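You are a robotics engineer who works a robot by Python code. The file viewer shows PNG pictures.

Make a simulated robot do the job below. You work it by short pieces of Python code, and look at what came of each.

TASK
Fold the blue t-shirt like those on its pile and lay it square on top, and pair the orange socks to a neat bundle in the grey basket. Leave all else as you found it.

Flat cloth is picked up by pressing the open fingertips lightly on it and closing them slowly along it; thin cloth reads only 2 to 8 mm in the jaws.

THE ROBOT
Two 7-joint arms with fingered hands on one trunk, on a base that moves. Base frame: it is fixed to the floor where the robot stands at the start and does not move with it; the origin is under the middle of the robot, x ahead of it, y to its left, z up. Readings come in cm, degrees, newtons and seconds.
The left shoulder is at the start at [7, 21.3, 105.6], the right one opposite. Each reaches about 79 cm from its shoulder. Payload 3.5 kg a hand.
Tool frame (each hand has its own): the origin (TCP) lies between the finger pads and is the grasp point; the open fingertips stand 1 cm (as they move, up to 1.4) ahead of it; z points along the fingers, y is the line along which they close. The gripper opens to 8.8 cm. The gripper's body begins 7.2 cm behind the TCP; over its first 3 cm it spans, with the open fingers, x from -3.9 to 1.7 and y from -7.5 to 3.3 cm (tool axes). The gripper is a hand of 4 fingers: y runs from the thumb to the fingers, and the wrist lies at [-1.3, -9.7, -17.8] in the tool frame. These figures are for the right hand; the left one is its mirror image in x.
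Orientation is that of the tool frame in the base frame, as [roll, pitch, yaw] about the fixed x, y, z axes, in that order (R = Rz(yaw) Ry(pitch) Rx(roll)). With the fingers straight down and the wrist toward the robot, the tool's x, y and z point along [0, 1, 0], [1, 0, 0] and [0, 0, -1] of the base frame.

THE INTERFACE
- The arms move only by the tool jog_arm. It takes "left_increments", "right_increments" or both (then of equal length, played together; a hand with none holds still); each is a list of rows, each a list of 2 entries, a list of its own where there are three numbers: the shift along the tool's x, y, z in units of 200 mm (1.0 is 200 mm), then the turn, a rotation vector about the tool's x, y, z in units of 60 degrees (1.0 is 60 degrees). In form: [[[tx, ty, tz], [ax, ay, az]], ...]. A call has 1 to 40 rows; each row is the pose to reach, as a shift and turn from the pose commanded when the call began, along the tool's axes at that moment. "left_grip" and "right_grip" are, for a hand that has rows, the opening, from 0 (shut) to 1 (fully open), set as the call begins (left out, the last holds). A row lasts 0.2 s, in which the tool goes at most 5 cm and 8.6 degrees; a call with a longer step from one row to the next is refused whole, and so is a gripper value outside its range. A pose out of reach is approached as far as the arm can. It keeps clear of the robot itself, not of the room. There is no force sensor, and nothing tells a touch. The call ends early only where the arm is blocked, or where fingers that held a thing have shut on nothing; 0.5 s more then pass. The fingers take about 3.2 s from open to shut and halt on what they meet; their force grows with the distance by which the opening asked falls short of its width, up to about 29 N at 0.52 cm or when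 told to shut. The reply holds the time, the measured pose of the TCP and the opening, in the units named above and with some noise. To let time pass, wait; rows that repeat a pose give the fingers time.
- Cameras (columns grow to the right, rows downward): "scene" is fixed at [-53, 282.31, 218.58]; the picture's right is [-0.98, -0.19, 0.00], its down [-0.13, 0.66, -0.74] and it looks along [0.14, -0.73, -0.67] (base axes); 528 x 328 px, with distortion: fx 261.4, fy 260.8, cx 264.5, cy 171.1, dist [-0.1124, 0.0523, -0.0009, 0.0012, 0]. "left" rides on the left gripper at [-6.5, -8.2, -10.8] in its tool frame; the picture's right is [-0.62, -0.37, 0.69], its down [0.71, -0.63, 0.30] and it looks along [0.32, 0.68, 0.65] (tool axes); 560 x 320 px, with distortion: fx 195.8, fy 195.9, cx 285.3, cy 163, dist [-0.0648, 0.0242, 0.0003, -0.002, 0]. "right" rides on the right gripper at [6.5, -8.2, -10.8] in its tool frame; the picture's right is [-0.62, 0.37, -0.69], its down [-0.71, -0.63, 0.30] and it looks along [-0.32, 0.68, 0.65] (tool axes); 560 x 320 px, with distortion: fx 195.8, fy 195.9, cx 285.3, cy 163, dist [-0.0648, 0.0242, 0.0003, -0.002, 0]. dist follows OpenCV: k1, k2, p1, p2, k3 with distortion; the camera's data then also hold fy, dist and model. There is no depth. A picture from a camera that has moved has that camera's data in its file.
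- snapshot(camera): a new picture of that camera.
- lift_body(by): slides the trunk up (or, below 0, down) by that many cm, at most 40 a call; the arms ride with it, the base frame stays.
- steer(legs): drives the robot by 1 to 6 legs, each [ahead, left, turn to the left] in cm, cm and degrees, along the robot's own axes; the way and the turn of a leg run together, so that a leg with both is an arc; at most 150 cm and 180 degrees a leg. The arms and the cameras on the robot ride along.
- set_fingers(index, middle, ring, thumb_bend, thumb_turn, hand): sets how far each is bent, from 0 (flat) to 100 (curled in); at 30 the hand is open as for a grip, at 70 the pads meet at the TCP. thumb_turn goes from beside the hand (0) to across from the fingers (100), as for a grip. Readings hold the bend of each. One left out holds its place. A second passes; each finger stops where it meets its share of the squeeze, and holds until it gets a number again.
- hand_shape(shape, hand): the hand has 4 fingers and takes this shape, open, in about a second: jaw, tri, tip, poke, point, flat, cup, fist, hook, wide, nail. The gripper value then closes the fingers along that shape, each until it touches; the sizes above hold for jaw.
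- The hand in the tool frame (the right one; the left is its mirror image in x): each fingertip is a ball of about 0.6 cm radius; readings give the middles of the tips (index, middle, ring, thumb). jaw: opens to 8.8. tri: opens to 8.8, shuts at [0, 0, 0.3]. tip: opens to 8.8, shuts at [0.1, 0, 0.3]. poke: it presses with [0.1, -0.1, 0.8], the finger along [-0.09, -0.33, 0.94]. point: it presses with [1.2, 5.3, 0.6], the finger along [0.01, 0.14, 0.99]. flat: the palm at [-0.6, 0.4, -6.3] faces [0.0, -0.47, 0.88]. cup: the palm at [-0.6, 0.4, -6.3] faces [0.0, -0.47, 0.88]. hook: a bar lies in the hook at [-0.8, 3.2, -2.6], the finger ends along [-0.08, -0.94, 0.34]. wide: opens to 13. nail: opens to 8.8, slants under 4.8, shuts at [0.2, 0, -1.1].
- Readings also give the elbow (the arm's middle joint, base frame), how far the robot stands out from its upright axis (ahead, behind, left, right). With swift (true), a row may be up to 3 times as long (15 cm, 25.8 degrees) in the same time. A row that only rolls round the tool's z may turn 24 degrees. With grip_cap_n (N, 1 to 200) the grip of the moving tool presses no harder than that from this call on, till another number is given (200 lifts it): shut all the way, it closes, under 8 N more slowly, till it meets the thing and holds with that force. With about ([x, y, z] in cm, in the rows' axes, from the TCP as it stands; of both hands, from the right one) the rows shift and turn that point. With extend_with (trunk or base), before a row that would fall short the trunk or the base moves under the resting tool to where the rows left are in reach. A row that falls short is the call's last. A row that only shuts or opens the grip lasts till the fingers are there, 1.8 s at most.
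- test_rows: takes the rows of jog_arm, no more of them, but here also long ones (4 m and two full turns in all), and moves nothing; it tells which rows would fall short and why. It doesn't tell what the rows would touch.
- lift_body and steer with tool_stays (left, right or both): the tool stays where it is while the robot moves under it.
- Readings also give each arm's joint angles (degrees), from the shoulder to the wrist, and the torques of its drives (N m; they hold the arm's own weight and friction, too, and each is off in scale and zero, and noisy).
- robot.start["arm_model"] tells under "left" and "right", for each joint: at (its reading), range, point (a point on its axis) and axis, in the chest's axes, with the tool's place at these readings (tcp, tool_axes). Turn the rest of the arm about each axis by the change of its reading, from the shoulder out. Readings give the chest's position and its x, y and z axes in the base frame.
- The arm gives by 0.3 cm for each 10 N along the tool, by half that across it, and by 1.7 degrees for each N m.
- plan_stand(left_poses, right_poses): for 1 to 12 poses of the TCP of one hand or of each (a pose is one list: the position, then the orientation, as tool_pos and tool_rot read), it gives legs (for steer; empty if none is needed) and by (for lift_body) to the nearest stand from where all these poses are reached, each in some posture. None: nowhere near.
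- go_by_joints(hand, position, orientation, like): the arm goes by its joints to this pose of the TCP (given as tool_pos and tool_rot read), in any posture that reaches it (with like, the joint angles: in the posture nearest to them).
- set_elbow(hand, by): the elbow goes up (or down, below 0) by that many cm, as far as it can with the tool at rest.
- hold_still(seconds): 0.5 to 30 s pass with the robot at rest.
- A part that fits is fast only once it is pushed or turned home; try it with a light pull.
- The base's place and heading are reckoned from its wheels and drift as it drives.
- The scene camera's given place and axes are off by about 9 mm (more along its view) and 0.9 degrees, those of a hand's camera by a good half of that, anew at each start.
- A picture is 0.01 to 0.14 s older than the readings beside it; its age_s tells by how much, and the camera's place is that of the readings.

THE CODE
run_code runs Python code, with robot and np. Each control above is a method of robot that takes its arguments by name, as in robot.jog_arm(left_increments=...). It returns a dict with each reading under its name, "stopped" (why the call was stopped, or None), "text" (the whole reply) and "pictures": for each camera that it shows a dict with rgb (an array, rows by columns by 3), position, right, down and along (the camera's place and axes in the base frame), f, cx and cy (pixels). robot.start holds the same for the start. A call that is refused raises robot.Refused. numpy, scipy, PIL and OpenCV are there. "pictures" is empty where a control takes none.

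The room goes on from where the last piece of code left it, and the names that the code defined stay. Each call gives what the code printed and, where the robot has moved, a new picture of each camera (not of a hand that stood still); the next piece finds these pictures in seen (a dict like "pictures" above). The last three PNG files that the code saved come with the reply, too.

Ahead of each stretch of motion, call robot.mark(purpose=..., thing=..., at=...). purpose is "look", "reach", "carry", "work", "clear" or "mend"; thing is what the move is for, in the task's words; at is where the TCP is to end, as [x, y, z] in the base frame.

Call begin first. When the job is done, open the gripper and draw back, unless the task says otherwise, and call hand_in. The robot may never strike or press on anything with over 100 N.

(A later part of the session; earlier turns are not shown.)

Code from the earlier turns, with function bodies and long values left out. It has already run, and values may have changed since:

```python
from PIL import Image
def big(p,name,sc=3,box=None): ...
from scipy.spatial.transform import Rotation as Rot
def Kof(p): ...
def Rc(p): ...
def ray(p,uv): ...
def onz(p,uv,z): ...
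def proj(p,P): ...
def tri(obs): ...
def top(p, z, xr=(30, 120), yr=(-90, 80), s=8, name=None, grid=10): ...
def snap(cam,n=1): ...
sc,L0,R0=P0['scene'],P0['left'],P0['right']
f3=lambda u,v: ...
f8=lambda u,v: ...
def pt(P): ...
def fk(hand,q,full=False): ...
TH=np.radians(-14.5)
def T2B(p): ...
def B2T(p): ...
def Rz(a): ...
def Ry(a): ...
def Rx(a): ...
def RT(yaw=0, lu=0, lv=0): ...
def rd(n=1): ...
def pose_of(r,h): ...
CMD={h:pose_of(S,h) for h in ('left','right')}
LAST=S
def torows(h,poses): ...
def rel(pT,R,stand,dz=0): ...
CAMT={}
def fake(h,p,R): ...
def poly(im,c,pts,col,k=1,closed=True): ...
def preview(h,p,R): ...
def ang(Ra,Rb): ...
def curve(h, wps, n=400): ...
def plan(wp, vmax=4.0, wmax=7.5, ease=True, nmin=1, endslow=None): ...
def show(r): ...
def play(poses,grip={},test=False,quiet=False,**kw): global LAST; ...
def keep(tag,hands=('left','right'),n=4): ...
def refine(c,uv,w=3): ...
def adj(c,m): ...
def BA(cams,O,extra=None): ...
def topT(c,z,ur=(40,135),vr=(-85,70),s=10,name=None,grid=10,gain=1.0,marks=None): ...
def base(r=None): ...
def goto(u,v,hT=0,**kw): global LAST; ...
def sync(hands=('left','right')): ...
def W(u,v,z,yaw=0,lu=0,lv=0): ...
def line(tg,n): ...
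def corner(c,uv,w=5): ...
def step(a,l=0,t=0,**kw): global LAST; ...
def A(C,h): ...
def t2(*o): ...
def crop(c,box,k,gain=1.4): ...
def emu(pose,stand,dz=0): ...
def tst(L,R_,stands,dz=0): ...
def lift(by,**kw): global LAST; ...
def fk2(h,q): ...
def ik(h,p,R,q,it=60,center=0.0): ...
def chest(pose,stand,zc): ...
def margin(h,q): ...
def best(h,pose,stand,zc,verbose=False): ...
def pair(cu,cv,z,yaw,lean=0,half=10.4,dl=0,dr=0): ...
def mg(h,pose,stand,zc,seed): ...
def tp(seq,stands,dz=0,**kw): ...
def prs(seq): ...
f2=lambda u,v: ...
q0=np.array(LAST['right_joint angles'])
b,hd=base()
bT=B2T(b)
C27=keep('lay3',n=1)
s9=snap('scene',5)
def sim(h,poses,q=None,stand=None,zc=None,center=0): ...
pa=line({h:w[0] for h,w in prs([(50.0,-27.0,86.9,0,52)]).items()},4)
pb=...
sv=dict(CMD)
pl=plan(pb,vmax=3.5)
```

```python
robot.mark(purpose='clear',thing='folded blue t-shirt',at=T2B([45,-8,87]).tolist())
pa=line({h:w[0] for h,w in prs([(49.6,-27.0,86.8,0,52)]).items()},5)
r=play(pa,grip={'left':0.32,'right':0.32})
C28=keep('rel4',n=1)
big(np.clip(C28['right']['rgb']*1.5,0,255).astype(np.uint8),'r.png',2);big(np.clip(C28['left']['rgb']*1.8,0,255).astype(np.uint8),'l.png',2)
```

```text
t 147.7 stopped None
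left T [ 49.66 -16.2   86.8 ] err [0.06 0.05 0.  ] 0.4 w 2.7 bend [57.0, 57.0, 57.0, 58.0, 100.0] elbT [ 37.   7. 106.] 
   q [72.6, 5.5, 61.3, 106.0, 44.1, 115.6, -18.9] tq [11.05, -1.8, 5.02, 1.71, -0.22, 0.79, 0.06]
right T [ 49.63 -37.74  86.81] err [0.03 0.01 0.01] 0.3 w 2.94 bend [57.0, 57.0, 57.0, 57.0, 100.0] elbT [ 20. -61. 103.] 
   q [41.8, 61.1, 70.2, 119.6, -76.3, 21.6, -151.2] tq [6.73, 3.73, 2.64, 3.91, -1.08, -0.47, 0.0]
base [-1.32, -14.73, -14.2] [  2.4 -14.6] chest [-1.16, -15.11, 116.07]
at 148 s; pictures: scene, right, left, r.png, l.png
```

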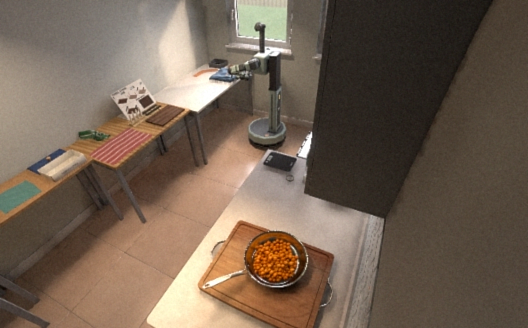

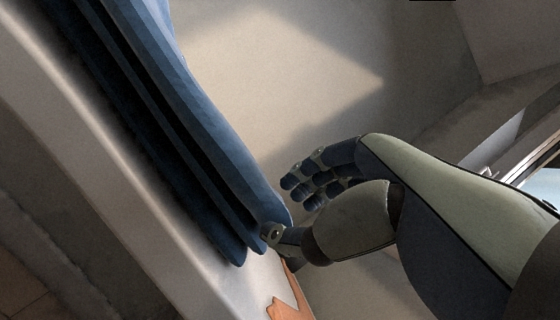

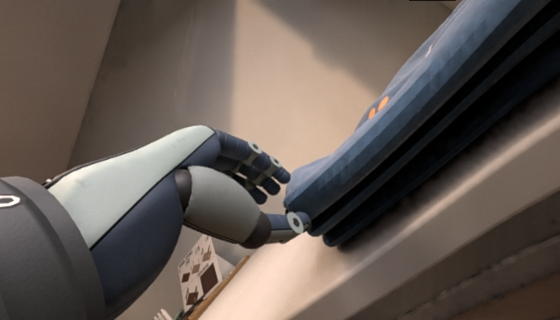

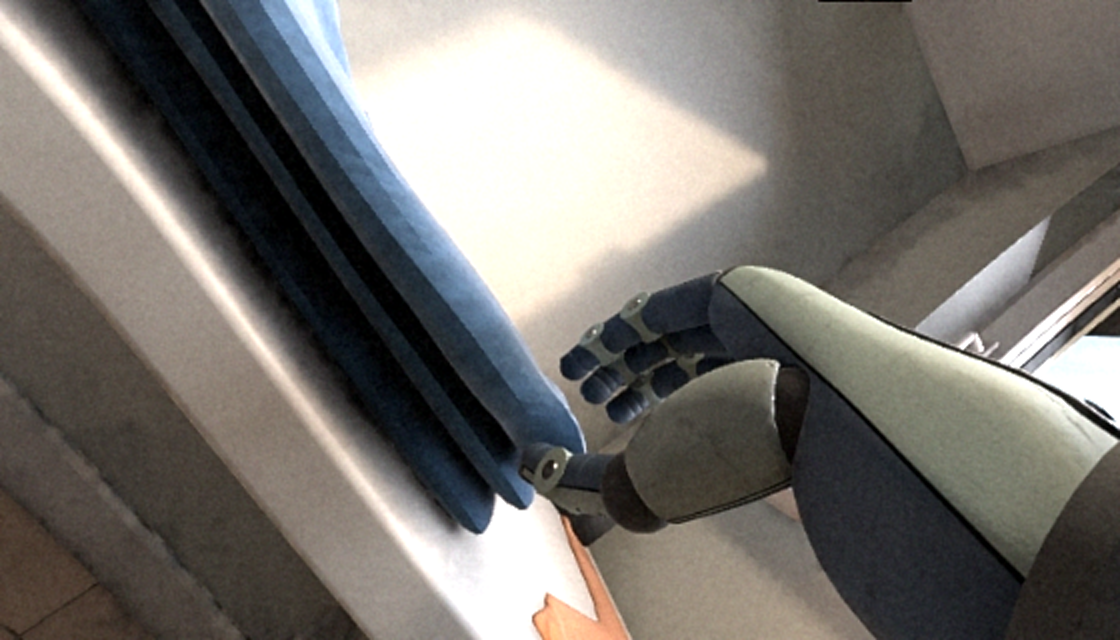

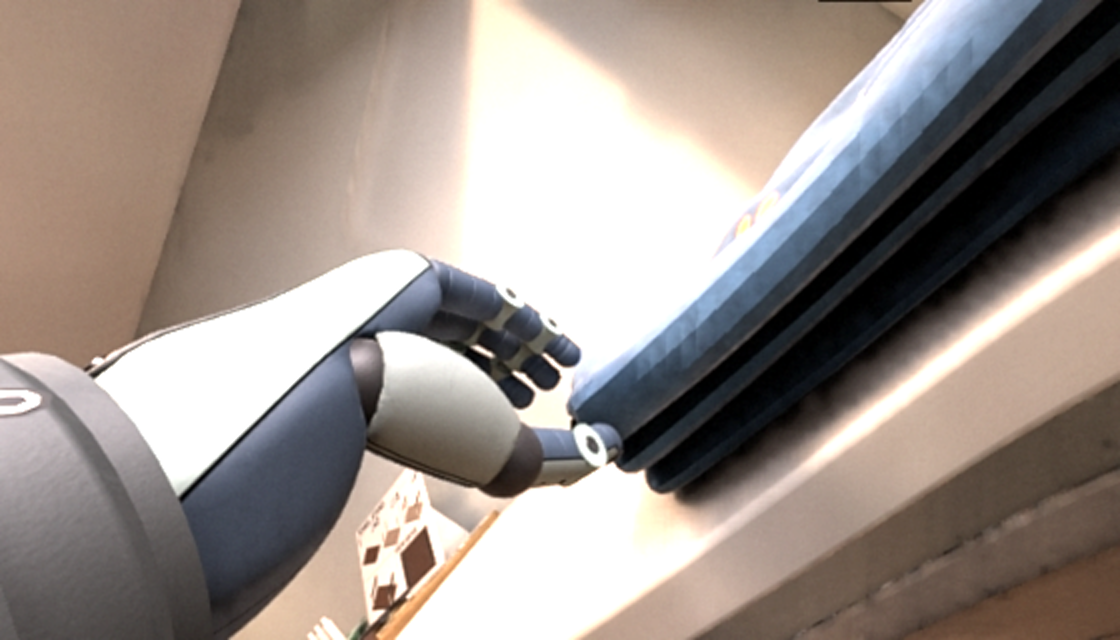

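```python
r=step(-4,9,0)
tasks={'cuff2':W(83,-64.5,81.3,-20),'up':W(81,-58,100,-5,-10),'hang':W(93,-45,126,50,-25),'lay':W(109.3,-16,82.5,70),'toe':W(94,-43,81.6,45),'foldend':W(109,-17,84,70,0,35),'heel':W(108,-33,82,75),'basket':W(94,-59,85,0)}
for st,zc in (((44,-9,10),112),((44,-12,5),110),((45,-10,0),108),((44,-14,12),110)):
    print(st,zc)
    q=np.array([140,35,40,100,45,-25,-10.])
    for k,ps in tasks.items():
        p,R=chest(ps,st,zc);q,e,pts=ik('right',p,R,q,40,center=6);el=Rz(st[2])@pts[3]+[st[0],st[1],zc]
        print('  ',k,q.round(0),round(e,1),'margin',round(margin('right',q)[0]),margin('right',q)[1],'elb',el.round(0))
```

```text
t 149.4 stopped None
left T [45.67 -7.42 86.69] err [0. 0. 0.] 0.0 w 2.7 bend [57.0, 57.0, 57.0, 58.0, 100.0] elbT [ 33.  16. 106.] 
   q [72.6, 5.2, 61.2, 105.6, 44.1, 115.4, -18.9] tq [11.39, -2.09, 5.07, 1.43, -0.21, 0.72, 0.02]
right T [ 45.52 -28.86  86.71] err [0. 0. 0.] 0.0 w 2.94 bend [57.0, 57.0, 57.0, 57.0, 100.0] elbT [ 16. -52. 103.] 
   q [41.8, 61.1, 70.1, 119.6, -76.2, 21.7, -150.9] tq [6.65, 4.75, 2.61, 3.56, -0.93, -0.57, 0.03]
base [-3.17, -5.38, -14.3] [-1.7 -6. ] chest [-2.8, -5.35, 116.1]
(44, -9, 10) 112
   cuff2 [125. 125.  64.  99.  58.  20. -93.] 0.0 margin 22 2 elb [ 48. -56. 103.]
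   up [ 93. 129. 111. 121.  64.  -4. -79.] 0.0 margin 18 2 elb [ 42. -56. 112.]
   hang [ 170.   67.   59.   75.   84.  -31. -122.] 2.6 margin 0 1 elb [ 63. -54. 125.]
   lay [ 97.  27.  49.  57.  19. -36. -94.] 0.0 margin 50 2 elb [ 83. -35. 114.]
   toe [ 122.   87.   40.   98.   38.  -14. -111.] 0.0 margin 46 5 elb [ 63. -57. 112.]
   foldend [102.   2.  32.  44.  44. -37. -96.] 0.0 margin 25 2 elb [ 83. -23. 116.]
   heel [  97.   41.   44.   49.   19.  -54. -113.] 0.0 margin 47 4 elb [ 81. -42. 113.]
   basket [124. 101.  56.  89.  52.   5. -94.] 0.0 margin 32 5 elb [ 58. -58. 109.]
(44, -12, 5) 110
   cuff2 [149.  45. -52. 110. -25.  12. -37.] 0.0 margin 21 1 elb [ 66. -54. 126.]
   up [155.  14. -82. 126. -65.  -2. -43.] 0.0 margin 15 1 elb [ 65. -41. 135.]
   hang [170.  13. -51.  76. -80. -35. -25.] 0.8 margin 0 1 elb [ 60. -41. 138.]
   lay [ 96.   2.  -5.  34. -49. -34. -29.] 0.0 margin 25 2 elb [ 82. -31. 111.]
   toe [123.  21. -35.  99. -54.  -6. -59.] 0.0 margin 30 5 elb [ 77. -42. 123.]
   foldend [101. -15. -14.  34. -22. -53. -36.] 0.0 margin 8 2 elb [ 80. -23. 113.]
   heel [ 95.  24.  10.  36. -45. -53. -55.] 0.0 margin 34 4 elb [ 81. -42. 110.]
   basket [136.  33. -41.  97. -33.  -1. -33.] 0.0 margin 34 1 elb [ 72. -48. 126.]
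(45, -10, 0) 108
   cuff2 [151.  43. -46. 108. -20.   7. -38.] 0.0 margin 19 1 elb [ 63. -53. 125.]
   up [156.  11. -78. 121. -64.  -6. -38.] 0.0 margin 14 1 elb [ 64. -40. 134.]
   hang [170.  19. -37.  67. -75. -44. -22.] 0.5 margin 0 1 elb [ 59. -43. 135.]
   lay [ 98.  -0.   2.  33. -45. -40. -32.] 0.0 margin 23 2 elb [ 81. -31. 109.]
   toe [125.  19. -32.  96. -53. -11. -58.] 0.0 margin 31 5 elb [ 75. -42. 122.]
   foldend [103. -18. -11.  33. -21. -56. -38.] 0.0 margin 5 2 elb [ 80. -23. 112.]
   heel [ 95.  21.  17.  32. -39. -60. -59.] 0.0 margin 30 4 elb [ 80. -41. 108.]
   basket [138.  32. -35.  94. -30.  -6. -34.] 0.0 margin 32 1 elb [ 70. -48. 124.]
(44, -14, 12) 110
   cuff2 [116. 127.  71. 113.  60.  23. -81.] 0.0 margin 20 2 elb [ 47. -61. 102.]
   up [ 88. 132. 119. 131.  65.  -5. -67.] 0.0 margin 13 4 elb [ 42. -60. 112.]
   hang [ 170.   65.   64.   81.   84.  -29. -112.] 2.6 margin 0 1 elb [ 64. -58. 124.]
   lay [ 99.  26.  52.  59.  23. -32. -92.] 0.0 margin 49 2 elb [ 84. -38. 113.]
   toe [ 123.   89.   45.  107.   43.   -7. -104.] 0.0 margin 37 4 elb [ 64. -61. 110.]
   foldend [103.  -3.  31.  40.  46. -42. -93.] 0.0 margin 20 2 elb [ 83. -24. 114.]
   heel [ 102.   43.   46.   59.   24.  -46. -111.] 0.0 margin 57 4 elb [ 81. -47. 113.]
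   basket [123. 104.  63. 100.  59.  12. -86.] 0.0 margin 25 5 elb [ 58. -63. 106.]
at 149 s; pictures: scene, right, left
```

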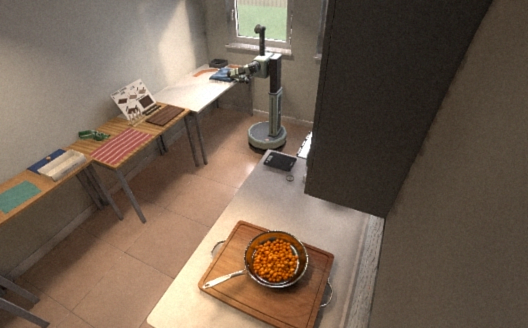

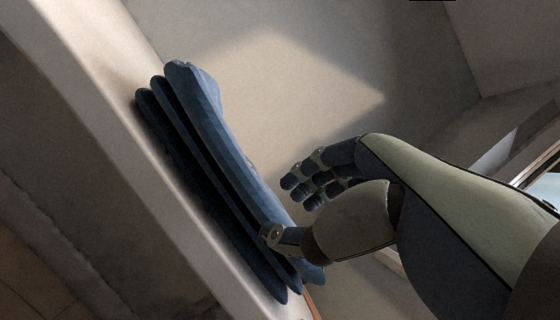

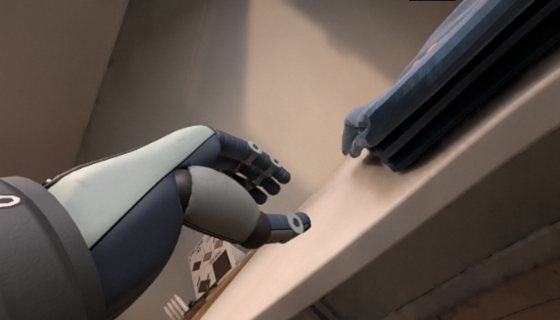

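```python
pb={'left':[W(46.5,-5,95,-8,-35),W(52,2,108,-50,-5)],'right':[W(46.5,-28,95,8,-35),W(52,-26,108,-15,-5)]}
pl=plan(pb,vmax=4,wmax=8)
r=play(pl,test=True)
for h in pl:
    o=sim(h,pl[h],center=4);print(h,o[-1][0].round(0),o[-1][2].round(0),max(x[1] for x in o))
a=[preview(h,*pl[h][-1]) for h in pl];Image.fromarray(np.hstack(a)).save('s.png')
```

```text
11 rows: left hand would fall short: row 6, 7, 8, 9, 10, 11 (row 6: joint 3, 7 at its end (1 is at the shoulder); short by 0.6 cm and 2.0 degrees; another posture of the arm reaches the last pose; with extend_with the robot looks for a place from which the rows are in reach)
left [  33.  -23.  147.  118.    1.  115. -172.] [22.  2. 95.] 26.909207922548987
right [132.  37.  66. 109.  76.  10.  -6.] [ 25. -43. 132.] 0.00017025819049872442
at 149 s; pictures: scene, s.png
```

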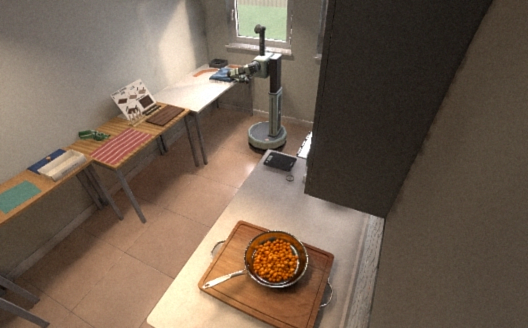

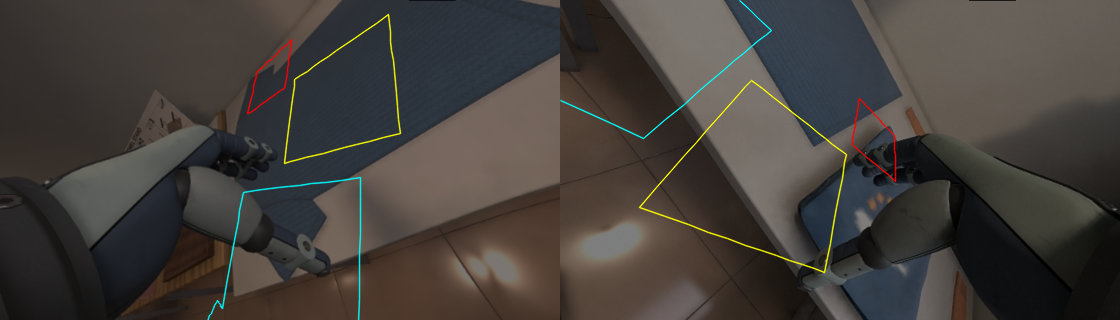

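```python
for k,lp in enumerate([[W(48,-6,96,0,-42),W(56,-4,105,0,-28),W(55,2,108,-50,-5)],[W(48,-7,96,8,-38),W(54,-5,104,0,-15),W(53,2,108,-50,-5)],[W(47,-7,95,5,-30),W(52,-4,104,-10,-8),W(53,2,108,-50,-5)]]):
    pb={'left':lp,'right':[W(46.5,-28,95,8,-35),W(50,-27,103,-3,-17),W(52,-26,108,-15,-5)]}
    pl=plan(pb,vmax=4,wmax=8)
    r=play(pl,test=True)
    o=sim('left',pl['left'],center=4);print(o[-1][0].round(0),o[-1][2].round(0),max(x[1] for x in o),max(np.abs(a[0]-b[0]).max() for a,b in zip(o,o[1:])))
```

```text
15 rows: left hand would fall short: row 9, 10, 11, 12, 13, 14, 15 (row 9: joint 3, 7 at its end (1 is at the shoulder); short by 0.4 cm and 3.0 degrees; another posture of the arm reaches the last pose; with extend_with the robot looks for a place from which the rows are in reach)
[  34.  -23.  147.  115.    8.  115. -172.] [22.  2. 95.] 27.073015645601686 29.31452935970323
14 rows: left hand would fall short: row 9, 10, 11, 12, 13, 14 (row 9: joint 3, 7 at its end (1 is at the shoulder); short by 1.2 cm and 8.0 degrees; another posture of the arm reaches the last pose; with extend_with the robot looks for a place from which the rows are in reach)
[  33.  -23.  147.  117.    4.  115. -172.] [21.  2. 95.] 26.8397867284007 26.0802617475281
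14 rows: left hand would fall short: row 9, 10, 11, 12, 13, 14 (row 9: joint 3, 7 at its end (1 is at the shoulder); short by 1.8 cm and 8.0 degrees; another posture of the arm reaches the last pose; with extend_with the robot looks for a place from which the rows are in reach)
[  33.  -23.  147.  117.    4.  115. -172.] [21.  2. 95.] 26.841086769313048 26.127702197476367
at 149 s; pictures: scene
```

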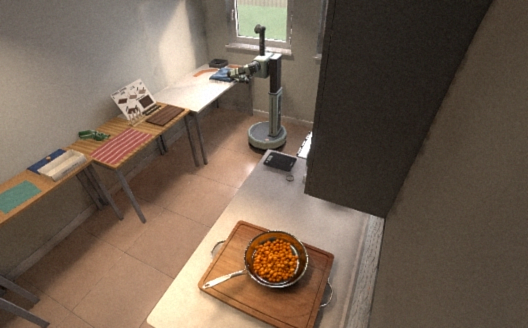

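```python
b,hd=base();bT=B2T(b);ST=(bT[0],bT[1],hd-np.degrees(TH));ZC=LAST['chest position'][2]
tgtL=W(52,8,108,-55,-5)
p,R=chest(tgtL,ST,ZC);qL,e,pts=ik('left',p,R,[135,25,45,90,40,-25,-50],40,center=5);print(qL.round(0),e)
q0=np.array(LAST['left_joint angles'])
def toT(p): return Rz(ST[2])@p+[ST[0],ST[1],ZC]
for t in np.linspace(0,1,9):
    P,Rt,pts,_=fk2('left',q0+(qL-q0)*t);print(round(t,2),toT(P).round(0),'cam',toT(P+Rt@CAMT['left'][0]).round(0),'wrist',toT(pts[5]).round(0),'elb',toT(pts[3]).round(0))
```

```text
[138.  38.  46.  99.  29. -24. -72.] 0.00011324627278591374
0.0 [45. -7. 87.] cam [ 32. -14.  87.] wrist [25. -6. 90.] elb [ 33.  16. 106.]
0.12 [50. -5. 86.] cam [ 36. -11.  87.] wrist [30. -4. 92.] elb [ 34.  18. 110.]
0.25 [53. -2. 86.] cam [40. -8. 89.] wrist [35. -1. 95.] elb [ 34.  20. 114.]
0.38 [56.  1. 88.] cam [42. -5. 92.] wrist [39.  2. 99.] elb [ 34.  22. 118.]
0.5 [57.  3. 90.] cam [44. -2. 96.] wrist [ 42.   4. 104.] elb [ 33.  24. 122.]
0.62 [57.  5. 93.] cam [ 45.   1. 100.] wrist [ 45.   7. 109.] elb [ 31.  26. 125.]
0.75 [57.  6. 98.] cam [ 44.   4. 106.] wrist [ 46.  10. 114.] elb [ 29.  28. 129.]
0.88 [ 55.   7. 103.] cam [ 43.   7. 112.] wrist [ 46.  14. 120.] elb [ 26.  30. 131.]
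1.0 [ 52.   8. 108.] cam [ 41.  11. 118.] wrist [ 46.  17. 125.] elb [ 23.  32. 133.]
at 149 s; pictures: none, as the robot has not moved
```

```python
robot.mark(purpose='reach',thing='orange sock by the wall',at=T2B([83,-64.5,85]).tolist())
def gbj(h,pose,like):
    global LAST
    r=robot.go_by_joints(hand=h,position=[float(x) for x in pose[0]],orientation=[float(x) for x in Rot.from_matrix(pose[1]).as_euler('xyz',degrees=True)],like=[float(x) for x in like]);LAST=r;sync([h]);show(r);return r
r=gbj('left',tgtL,qL)
pl=plan({'right':[W(46.5,-28.5,95,8,-35),W(50,-30,108,-20,-5)]},vmax=4,wmax=8)
r=play(pl,test=True)
if 'every row' in r['text']: r=play(pl)
C29=keep('shirtdone',n=3)
a=topT(A(C29,'left'),85.5,(40,100),(-55,0),14,gain=1.2,grid=5);b=topT(A(C29,'right'),85.5,(40,100),(-55,0),14,grid=5)
Image.fromarray(np.hstack([a,b])).save('s.png')
big(C29['right'],'r.png',3);big(np.clip(C29['left']['rgb']*1.3,0,255).astype(np.uint8),'l.png',3)
```

```text
t 152.9 stopped None
left T [ 52.01   8.07 107.96] err [0. 0. 0.] 0.0 w 2.7 bend [57.0, 57.0, 57.0, 58.0, 100.0] elbT [ 23.  32. 134.] 
   q [140.0, 37.8, 44.1, 101.3, 27.7, -23.9, -70.9] tq [12.3, -3.23, 5.38, -3.17, -0.76, 0.38, 0.1]
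right T [ 45.49 -28.81  86.78] err [-0.02  0.06  0.07] 0.1 w 2.94 bend [57.0, 57.0, 57.0, 57.0, 100.0] elbT [ 16. -51. 103.] 
   q [41.8, 61.2, 70.1, 119.6, -76.2, 21.7, -150.9] tq [6.32, 4.1, 2.72, 3.57, -0.99, -0.46, -0.04]
base [-3.17, -5.38, -14.3] [-1.7 -6. ] chest [-2.8, -5.25, 116.07]
10 rows: every row is in reach
t 156.0 stopped None
left T [ 52.01   8.09 107.99] err [0.   0.02 0.03] 0.0 w 2.7 bend [57.0, 57.0, 57.0, 58.0, 100.0] elbT [ 23.  32. 134.] 
   q [140.2, 37.9, 44.1, 101.5, 27.8, -23.8, -70.8] tq [12.16, -3.1, 5.28, -3.27, -0.86, 0.27, 0.04]
right T [ 50.   -29.93 108.05] err [-0.    0.07  0.05] 0.2 w 2.94 bend [57.0, 57.0, 57.0, 57.0, 100.0] elbT [ 23. -45. 131.] 
   q [134.5, 43.9, 65.9, 115.3, 80.7, 10.4, -2.5] tq [10.47, -3.56, 4.76, -2.4, -0.1, 0.45, 0.01]
base [-3.17, -5.38, -14.3] [-1.7 -6. ] chest [-2.71, -5.23, 116.08]
at 156 s; pictures: scene, right, left, s.png, r.png, l.png
```

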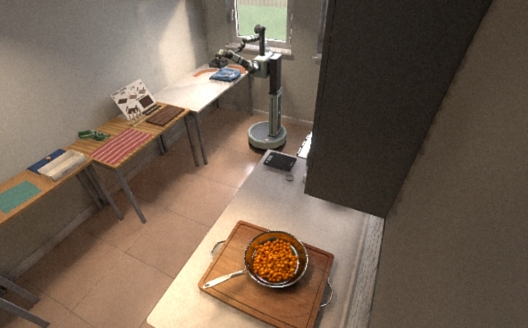

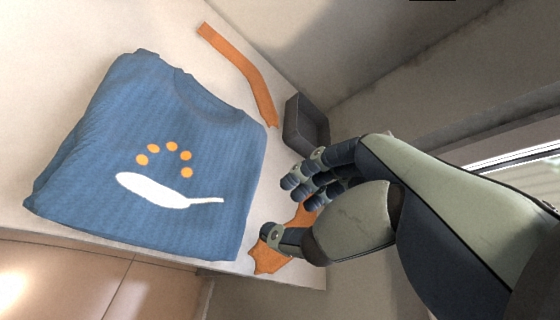

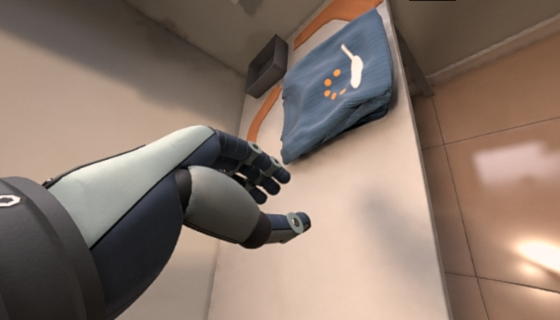

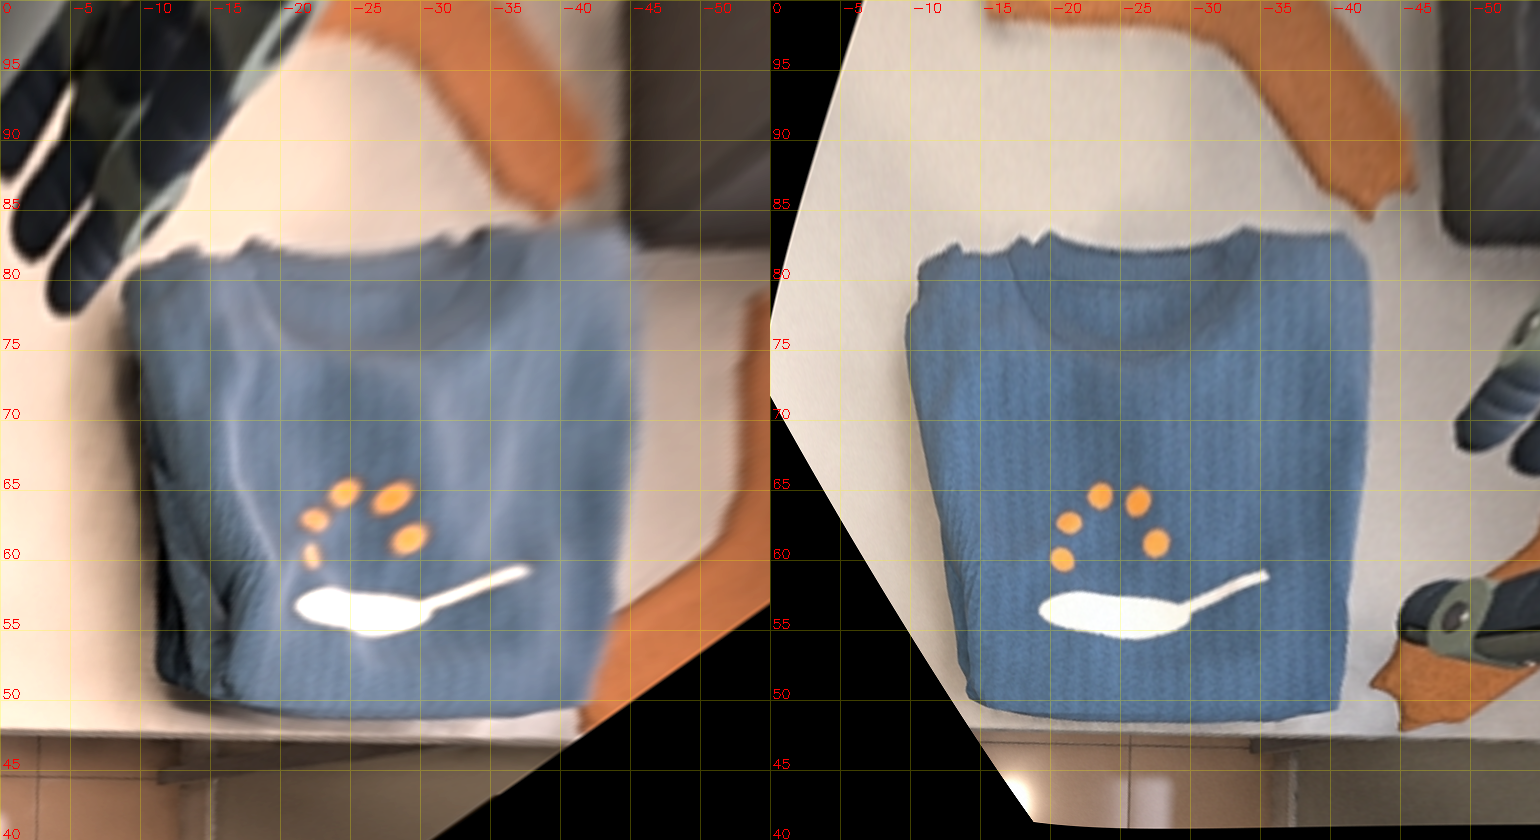

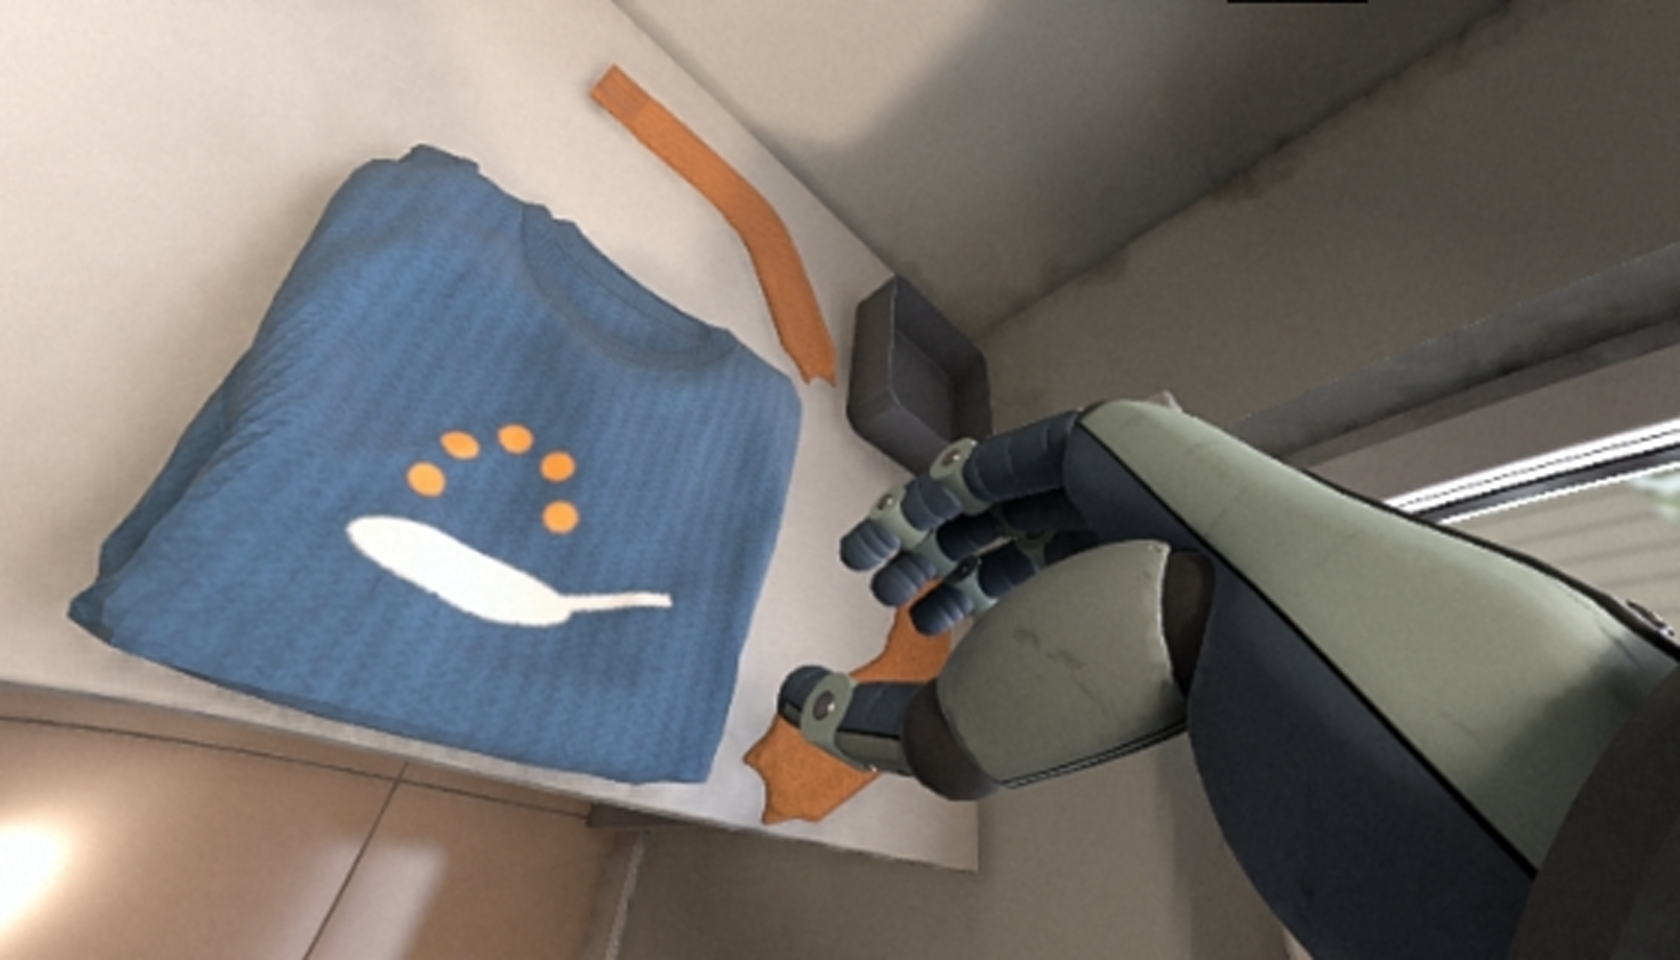

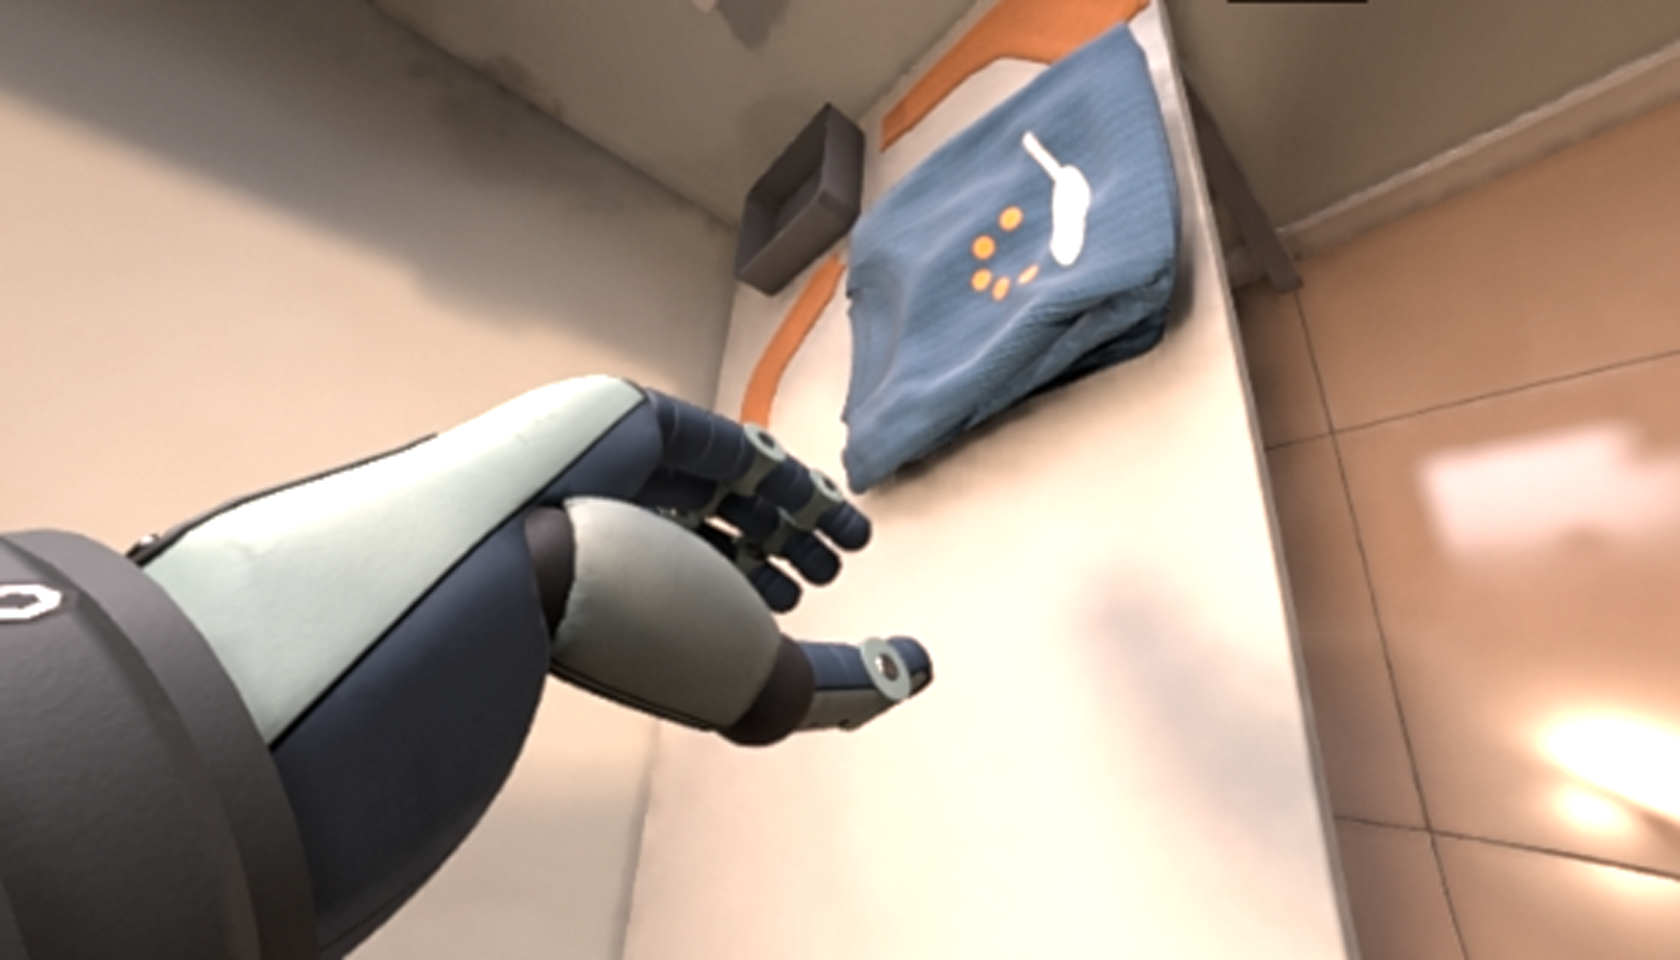

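```python
cl,cr=A(C29,'left'),A(C29,'right')
for n,a,b in (('d1',(1028,273),(426,479)),('d2',(1001,289),(459,445)),('d3',(981,280),(515,438)),('d4',(983,246),(558,466)),('d5',(1010,217),(561,517)),('handle',(1028,132),(671,601)),('spoonL',(1066,265),(348,527)),('cornerNR',(1128,25),(708,780)),('neckL',(843,418),(526,205)),('neckR',(850,295),(730,329)),('farL',(858,492),(418,146)),('toe1',(840,258),(808,384))):
    print(n,end=' ');t2((cl,a),(cr,b))
print('sock1 cuff',[B2T(onz(cr,f3(*uv),80.9)).round(1) for uv in ((613,65),(590,93))],'toe',[B2T(onz(cr,f3(*uv),80.9)).round(1) for uv in ((808,384),(835,386))])
print('sock2 cuff',[B2T(onz(cl,f3(*uv),80.9)).round(1) for uv in ((882,151),(884,118))])
print('table edge',[B2T(onz(cr,f3(*uv),80.5)).round(1) for uv in ((0,680),(975,868))])
Image.fromarray(np.hstack([crop(C29['left'],(270,0,410,175),6,1.3),crop(C29['right'],(10,40,150,215),6,1.1)])).save('s.png')
```

```text
d1 [ 59.4 -20.8  87. ] [array([ 0.1, -0. ]), array([ 0.1, -0.2])]
d2 [ 62.1 -21.3  86.5] [array([ 0.2, -0.1]), array([ 0.1, -0.3])]
d3 [ 64.1 -23.5  86.4] [array([ 0.2, -0. ]), array([ 0.1, -0.2])]
d4 [ 63.2 -26.   87.2] [array([ 0.1, -0. ]), array([ 0.1, -0.1])]
d5 [ 60.4 -27.3  87.1] [array([ 0.2, -0.1]), array([ 0.1, -0.3])]
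handle [ 58.  -34.6  87.5] [array([-0.3,  0.1]), array([-0.1,  0.4])]
spoonL [ 55.9 -19.3  87.3] [array([ 1.2, -0.4]), array([ 0.8, -1.7])]
cornerNR [ 49.4 -40.5  85.8] [array([-0.2,  0.1]), array([-0. ,  0.2])]
neckL [ 81.4 -17.1  86.2] [array([ 0.5, -0. ]), array([ 0.3, -0.6])]
neckR [ 83.2 -33.9  85.7] [array([-1., -0.]), array([-0.7,  1.2])]
farL [ 82.2 -10.2  83.7] [array([-1.2, -0. ]), array([-0.8,  1.6])]
toe1 [ 88.6 -45.1  82.6] [array([ 1.3, -0.1]), array([ 0.8, -1.4])]
sock1 cuff [array([114.2, -14.6,  80.9]), array([106.8, -14.7,  80.9])] toe [array([ 89.9, -46.1,  80.9]), array([ 92.4, -49.7,  80.9])]
sock2 cuff [array([ 84.1, -62.8,  80.9]), array([ 84. , -69.8,  80.9])]
table edge [array([ 48.6, -13.2,  80.5]), array([ 47.7, -73.6,  80.5])]
at 156 s; pictures: s.png
```

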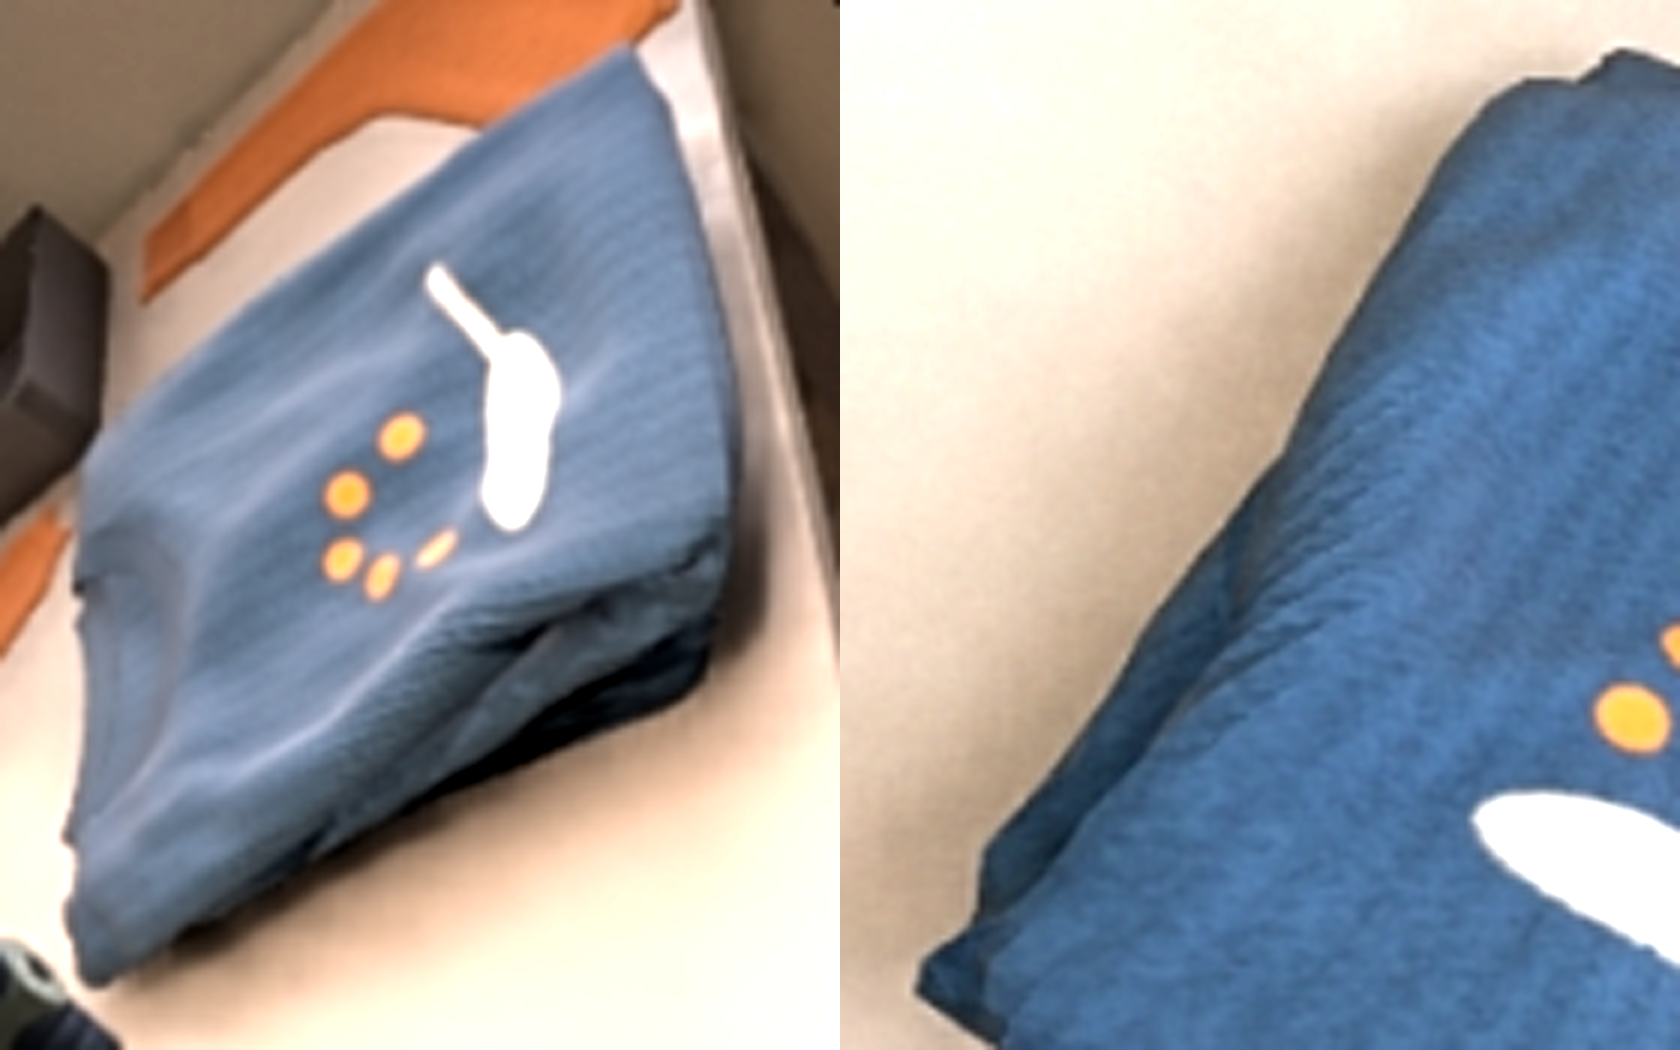

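```python
robot.mark(purpose='mend',thing='folded blue t-shirt, left edge over the pile',at=T2B([66,-5,86]).tolist())
r=step(22,-1,0)
pl=plan({'left':[W(68,0,94,-82,0,-5),W(65,-4.5,87,-90,0,-10)]},vmax=4)
r=play(pl,test=True)
if 'every row' in r['text']: r=play(pl,grip={'left':0.15})
C30=keep('tuck0',n=3)
a=topT(A(C30,'left'),84,(40,100),(-55,0),14,gain=1.2,grid=5);b=topT(A(C30,'right'),85,(40,100),(-55,0),14,grid=5)
Image.fromarray(np.hstack([a,b])).save('s.png')
big(C30['right'],'r.png',3);big(np.clip(C30['left']['rgb']*1.5,0,255).astype(np.uint8),'l.png',3)
```

```text
t 158.4 stopped None
left T [ 73.76   6.83 107.86] err [0. 0. 0.] 0.0 w 2.7 bend [57.0, 57.0, 57.0, 58.0, 100.0] elbT [ 44.  31. 134.] 
   q [140.0, 37.9, 44.2, 101.2, 27.7, -24.1, -70.7] tq [12.87, -2.87, 5.39, -3.14, -0.76, 0.37, 0.09]
right T [ 71.52 -31.07 108.  ] err [0. 0. 0.] 0.0 w 2.94 bend [57.0, 57.0, 57.0, 57.0, 100.0] elbT [ 44. -47. 131.] 
   q [134.4, 43.7, 66.0, 115.0, 80.8, 10.2, -2.5] tq [11.42, -2.63, 4.9, -2.03, -0.1, 0.49, 0.01]
base [17.34, -11.31, -14.5] [19.6 -6.6] chest [18.0, -11.58, 116.08]
9 rows: every row is in reach
t 160.6 stopped None
left T [64.88 -4.54 86.96] err [-0.12 -0.04 -0.04] 0.3 w 1.35 bend [64.0, 64.0, 64.0, 64.0, 100.0] elbT [ 54.  20. 126.] 
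   q [114.7, 14.2, 42.1, 100.0, 17.6, -18.7, -88.8] tq [14.1, 0.61, 4.54, -1.85, -0.76, 0.13, 0.04]
right T [ 71.38 -31.16 108.07] err [-0.14 -0.09  0.07] 0.1 w 2.94 bend [57.0, 57.0, 57.0, 57.0, 100.0] elbT [ 44. -47. 131.] 
   q [134.5, 43.8, 66.0, 115.3, 80.8, 10.3, -2.4] tq [10.68, -2.99, 4.39, -2.42, -0.28, 0.53, -0.05]
base [17.35, -11.32, -14.5] [19.6 -6.6] chest [17.89, -11.64, 116.12]
at 161 s; pictures: scene, right, left, s.png, r.png, l.png
```

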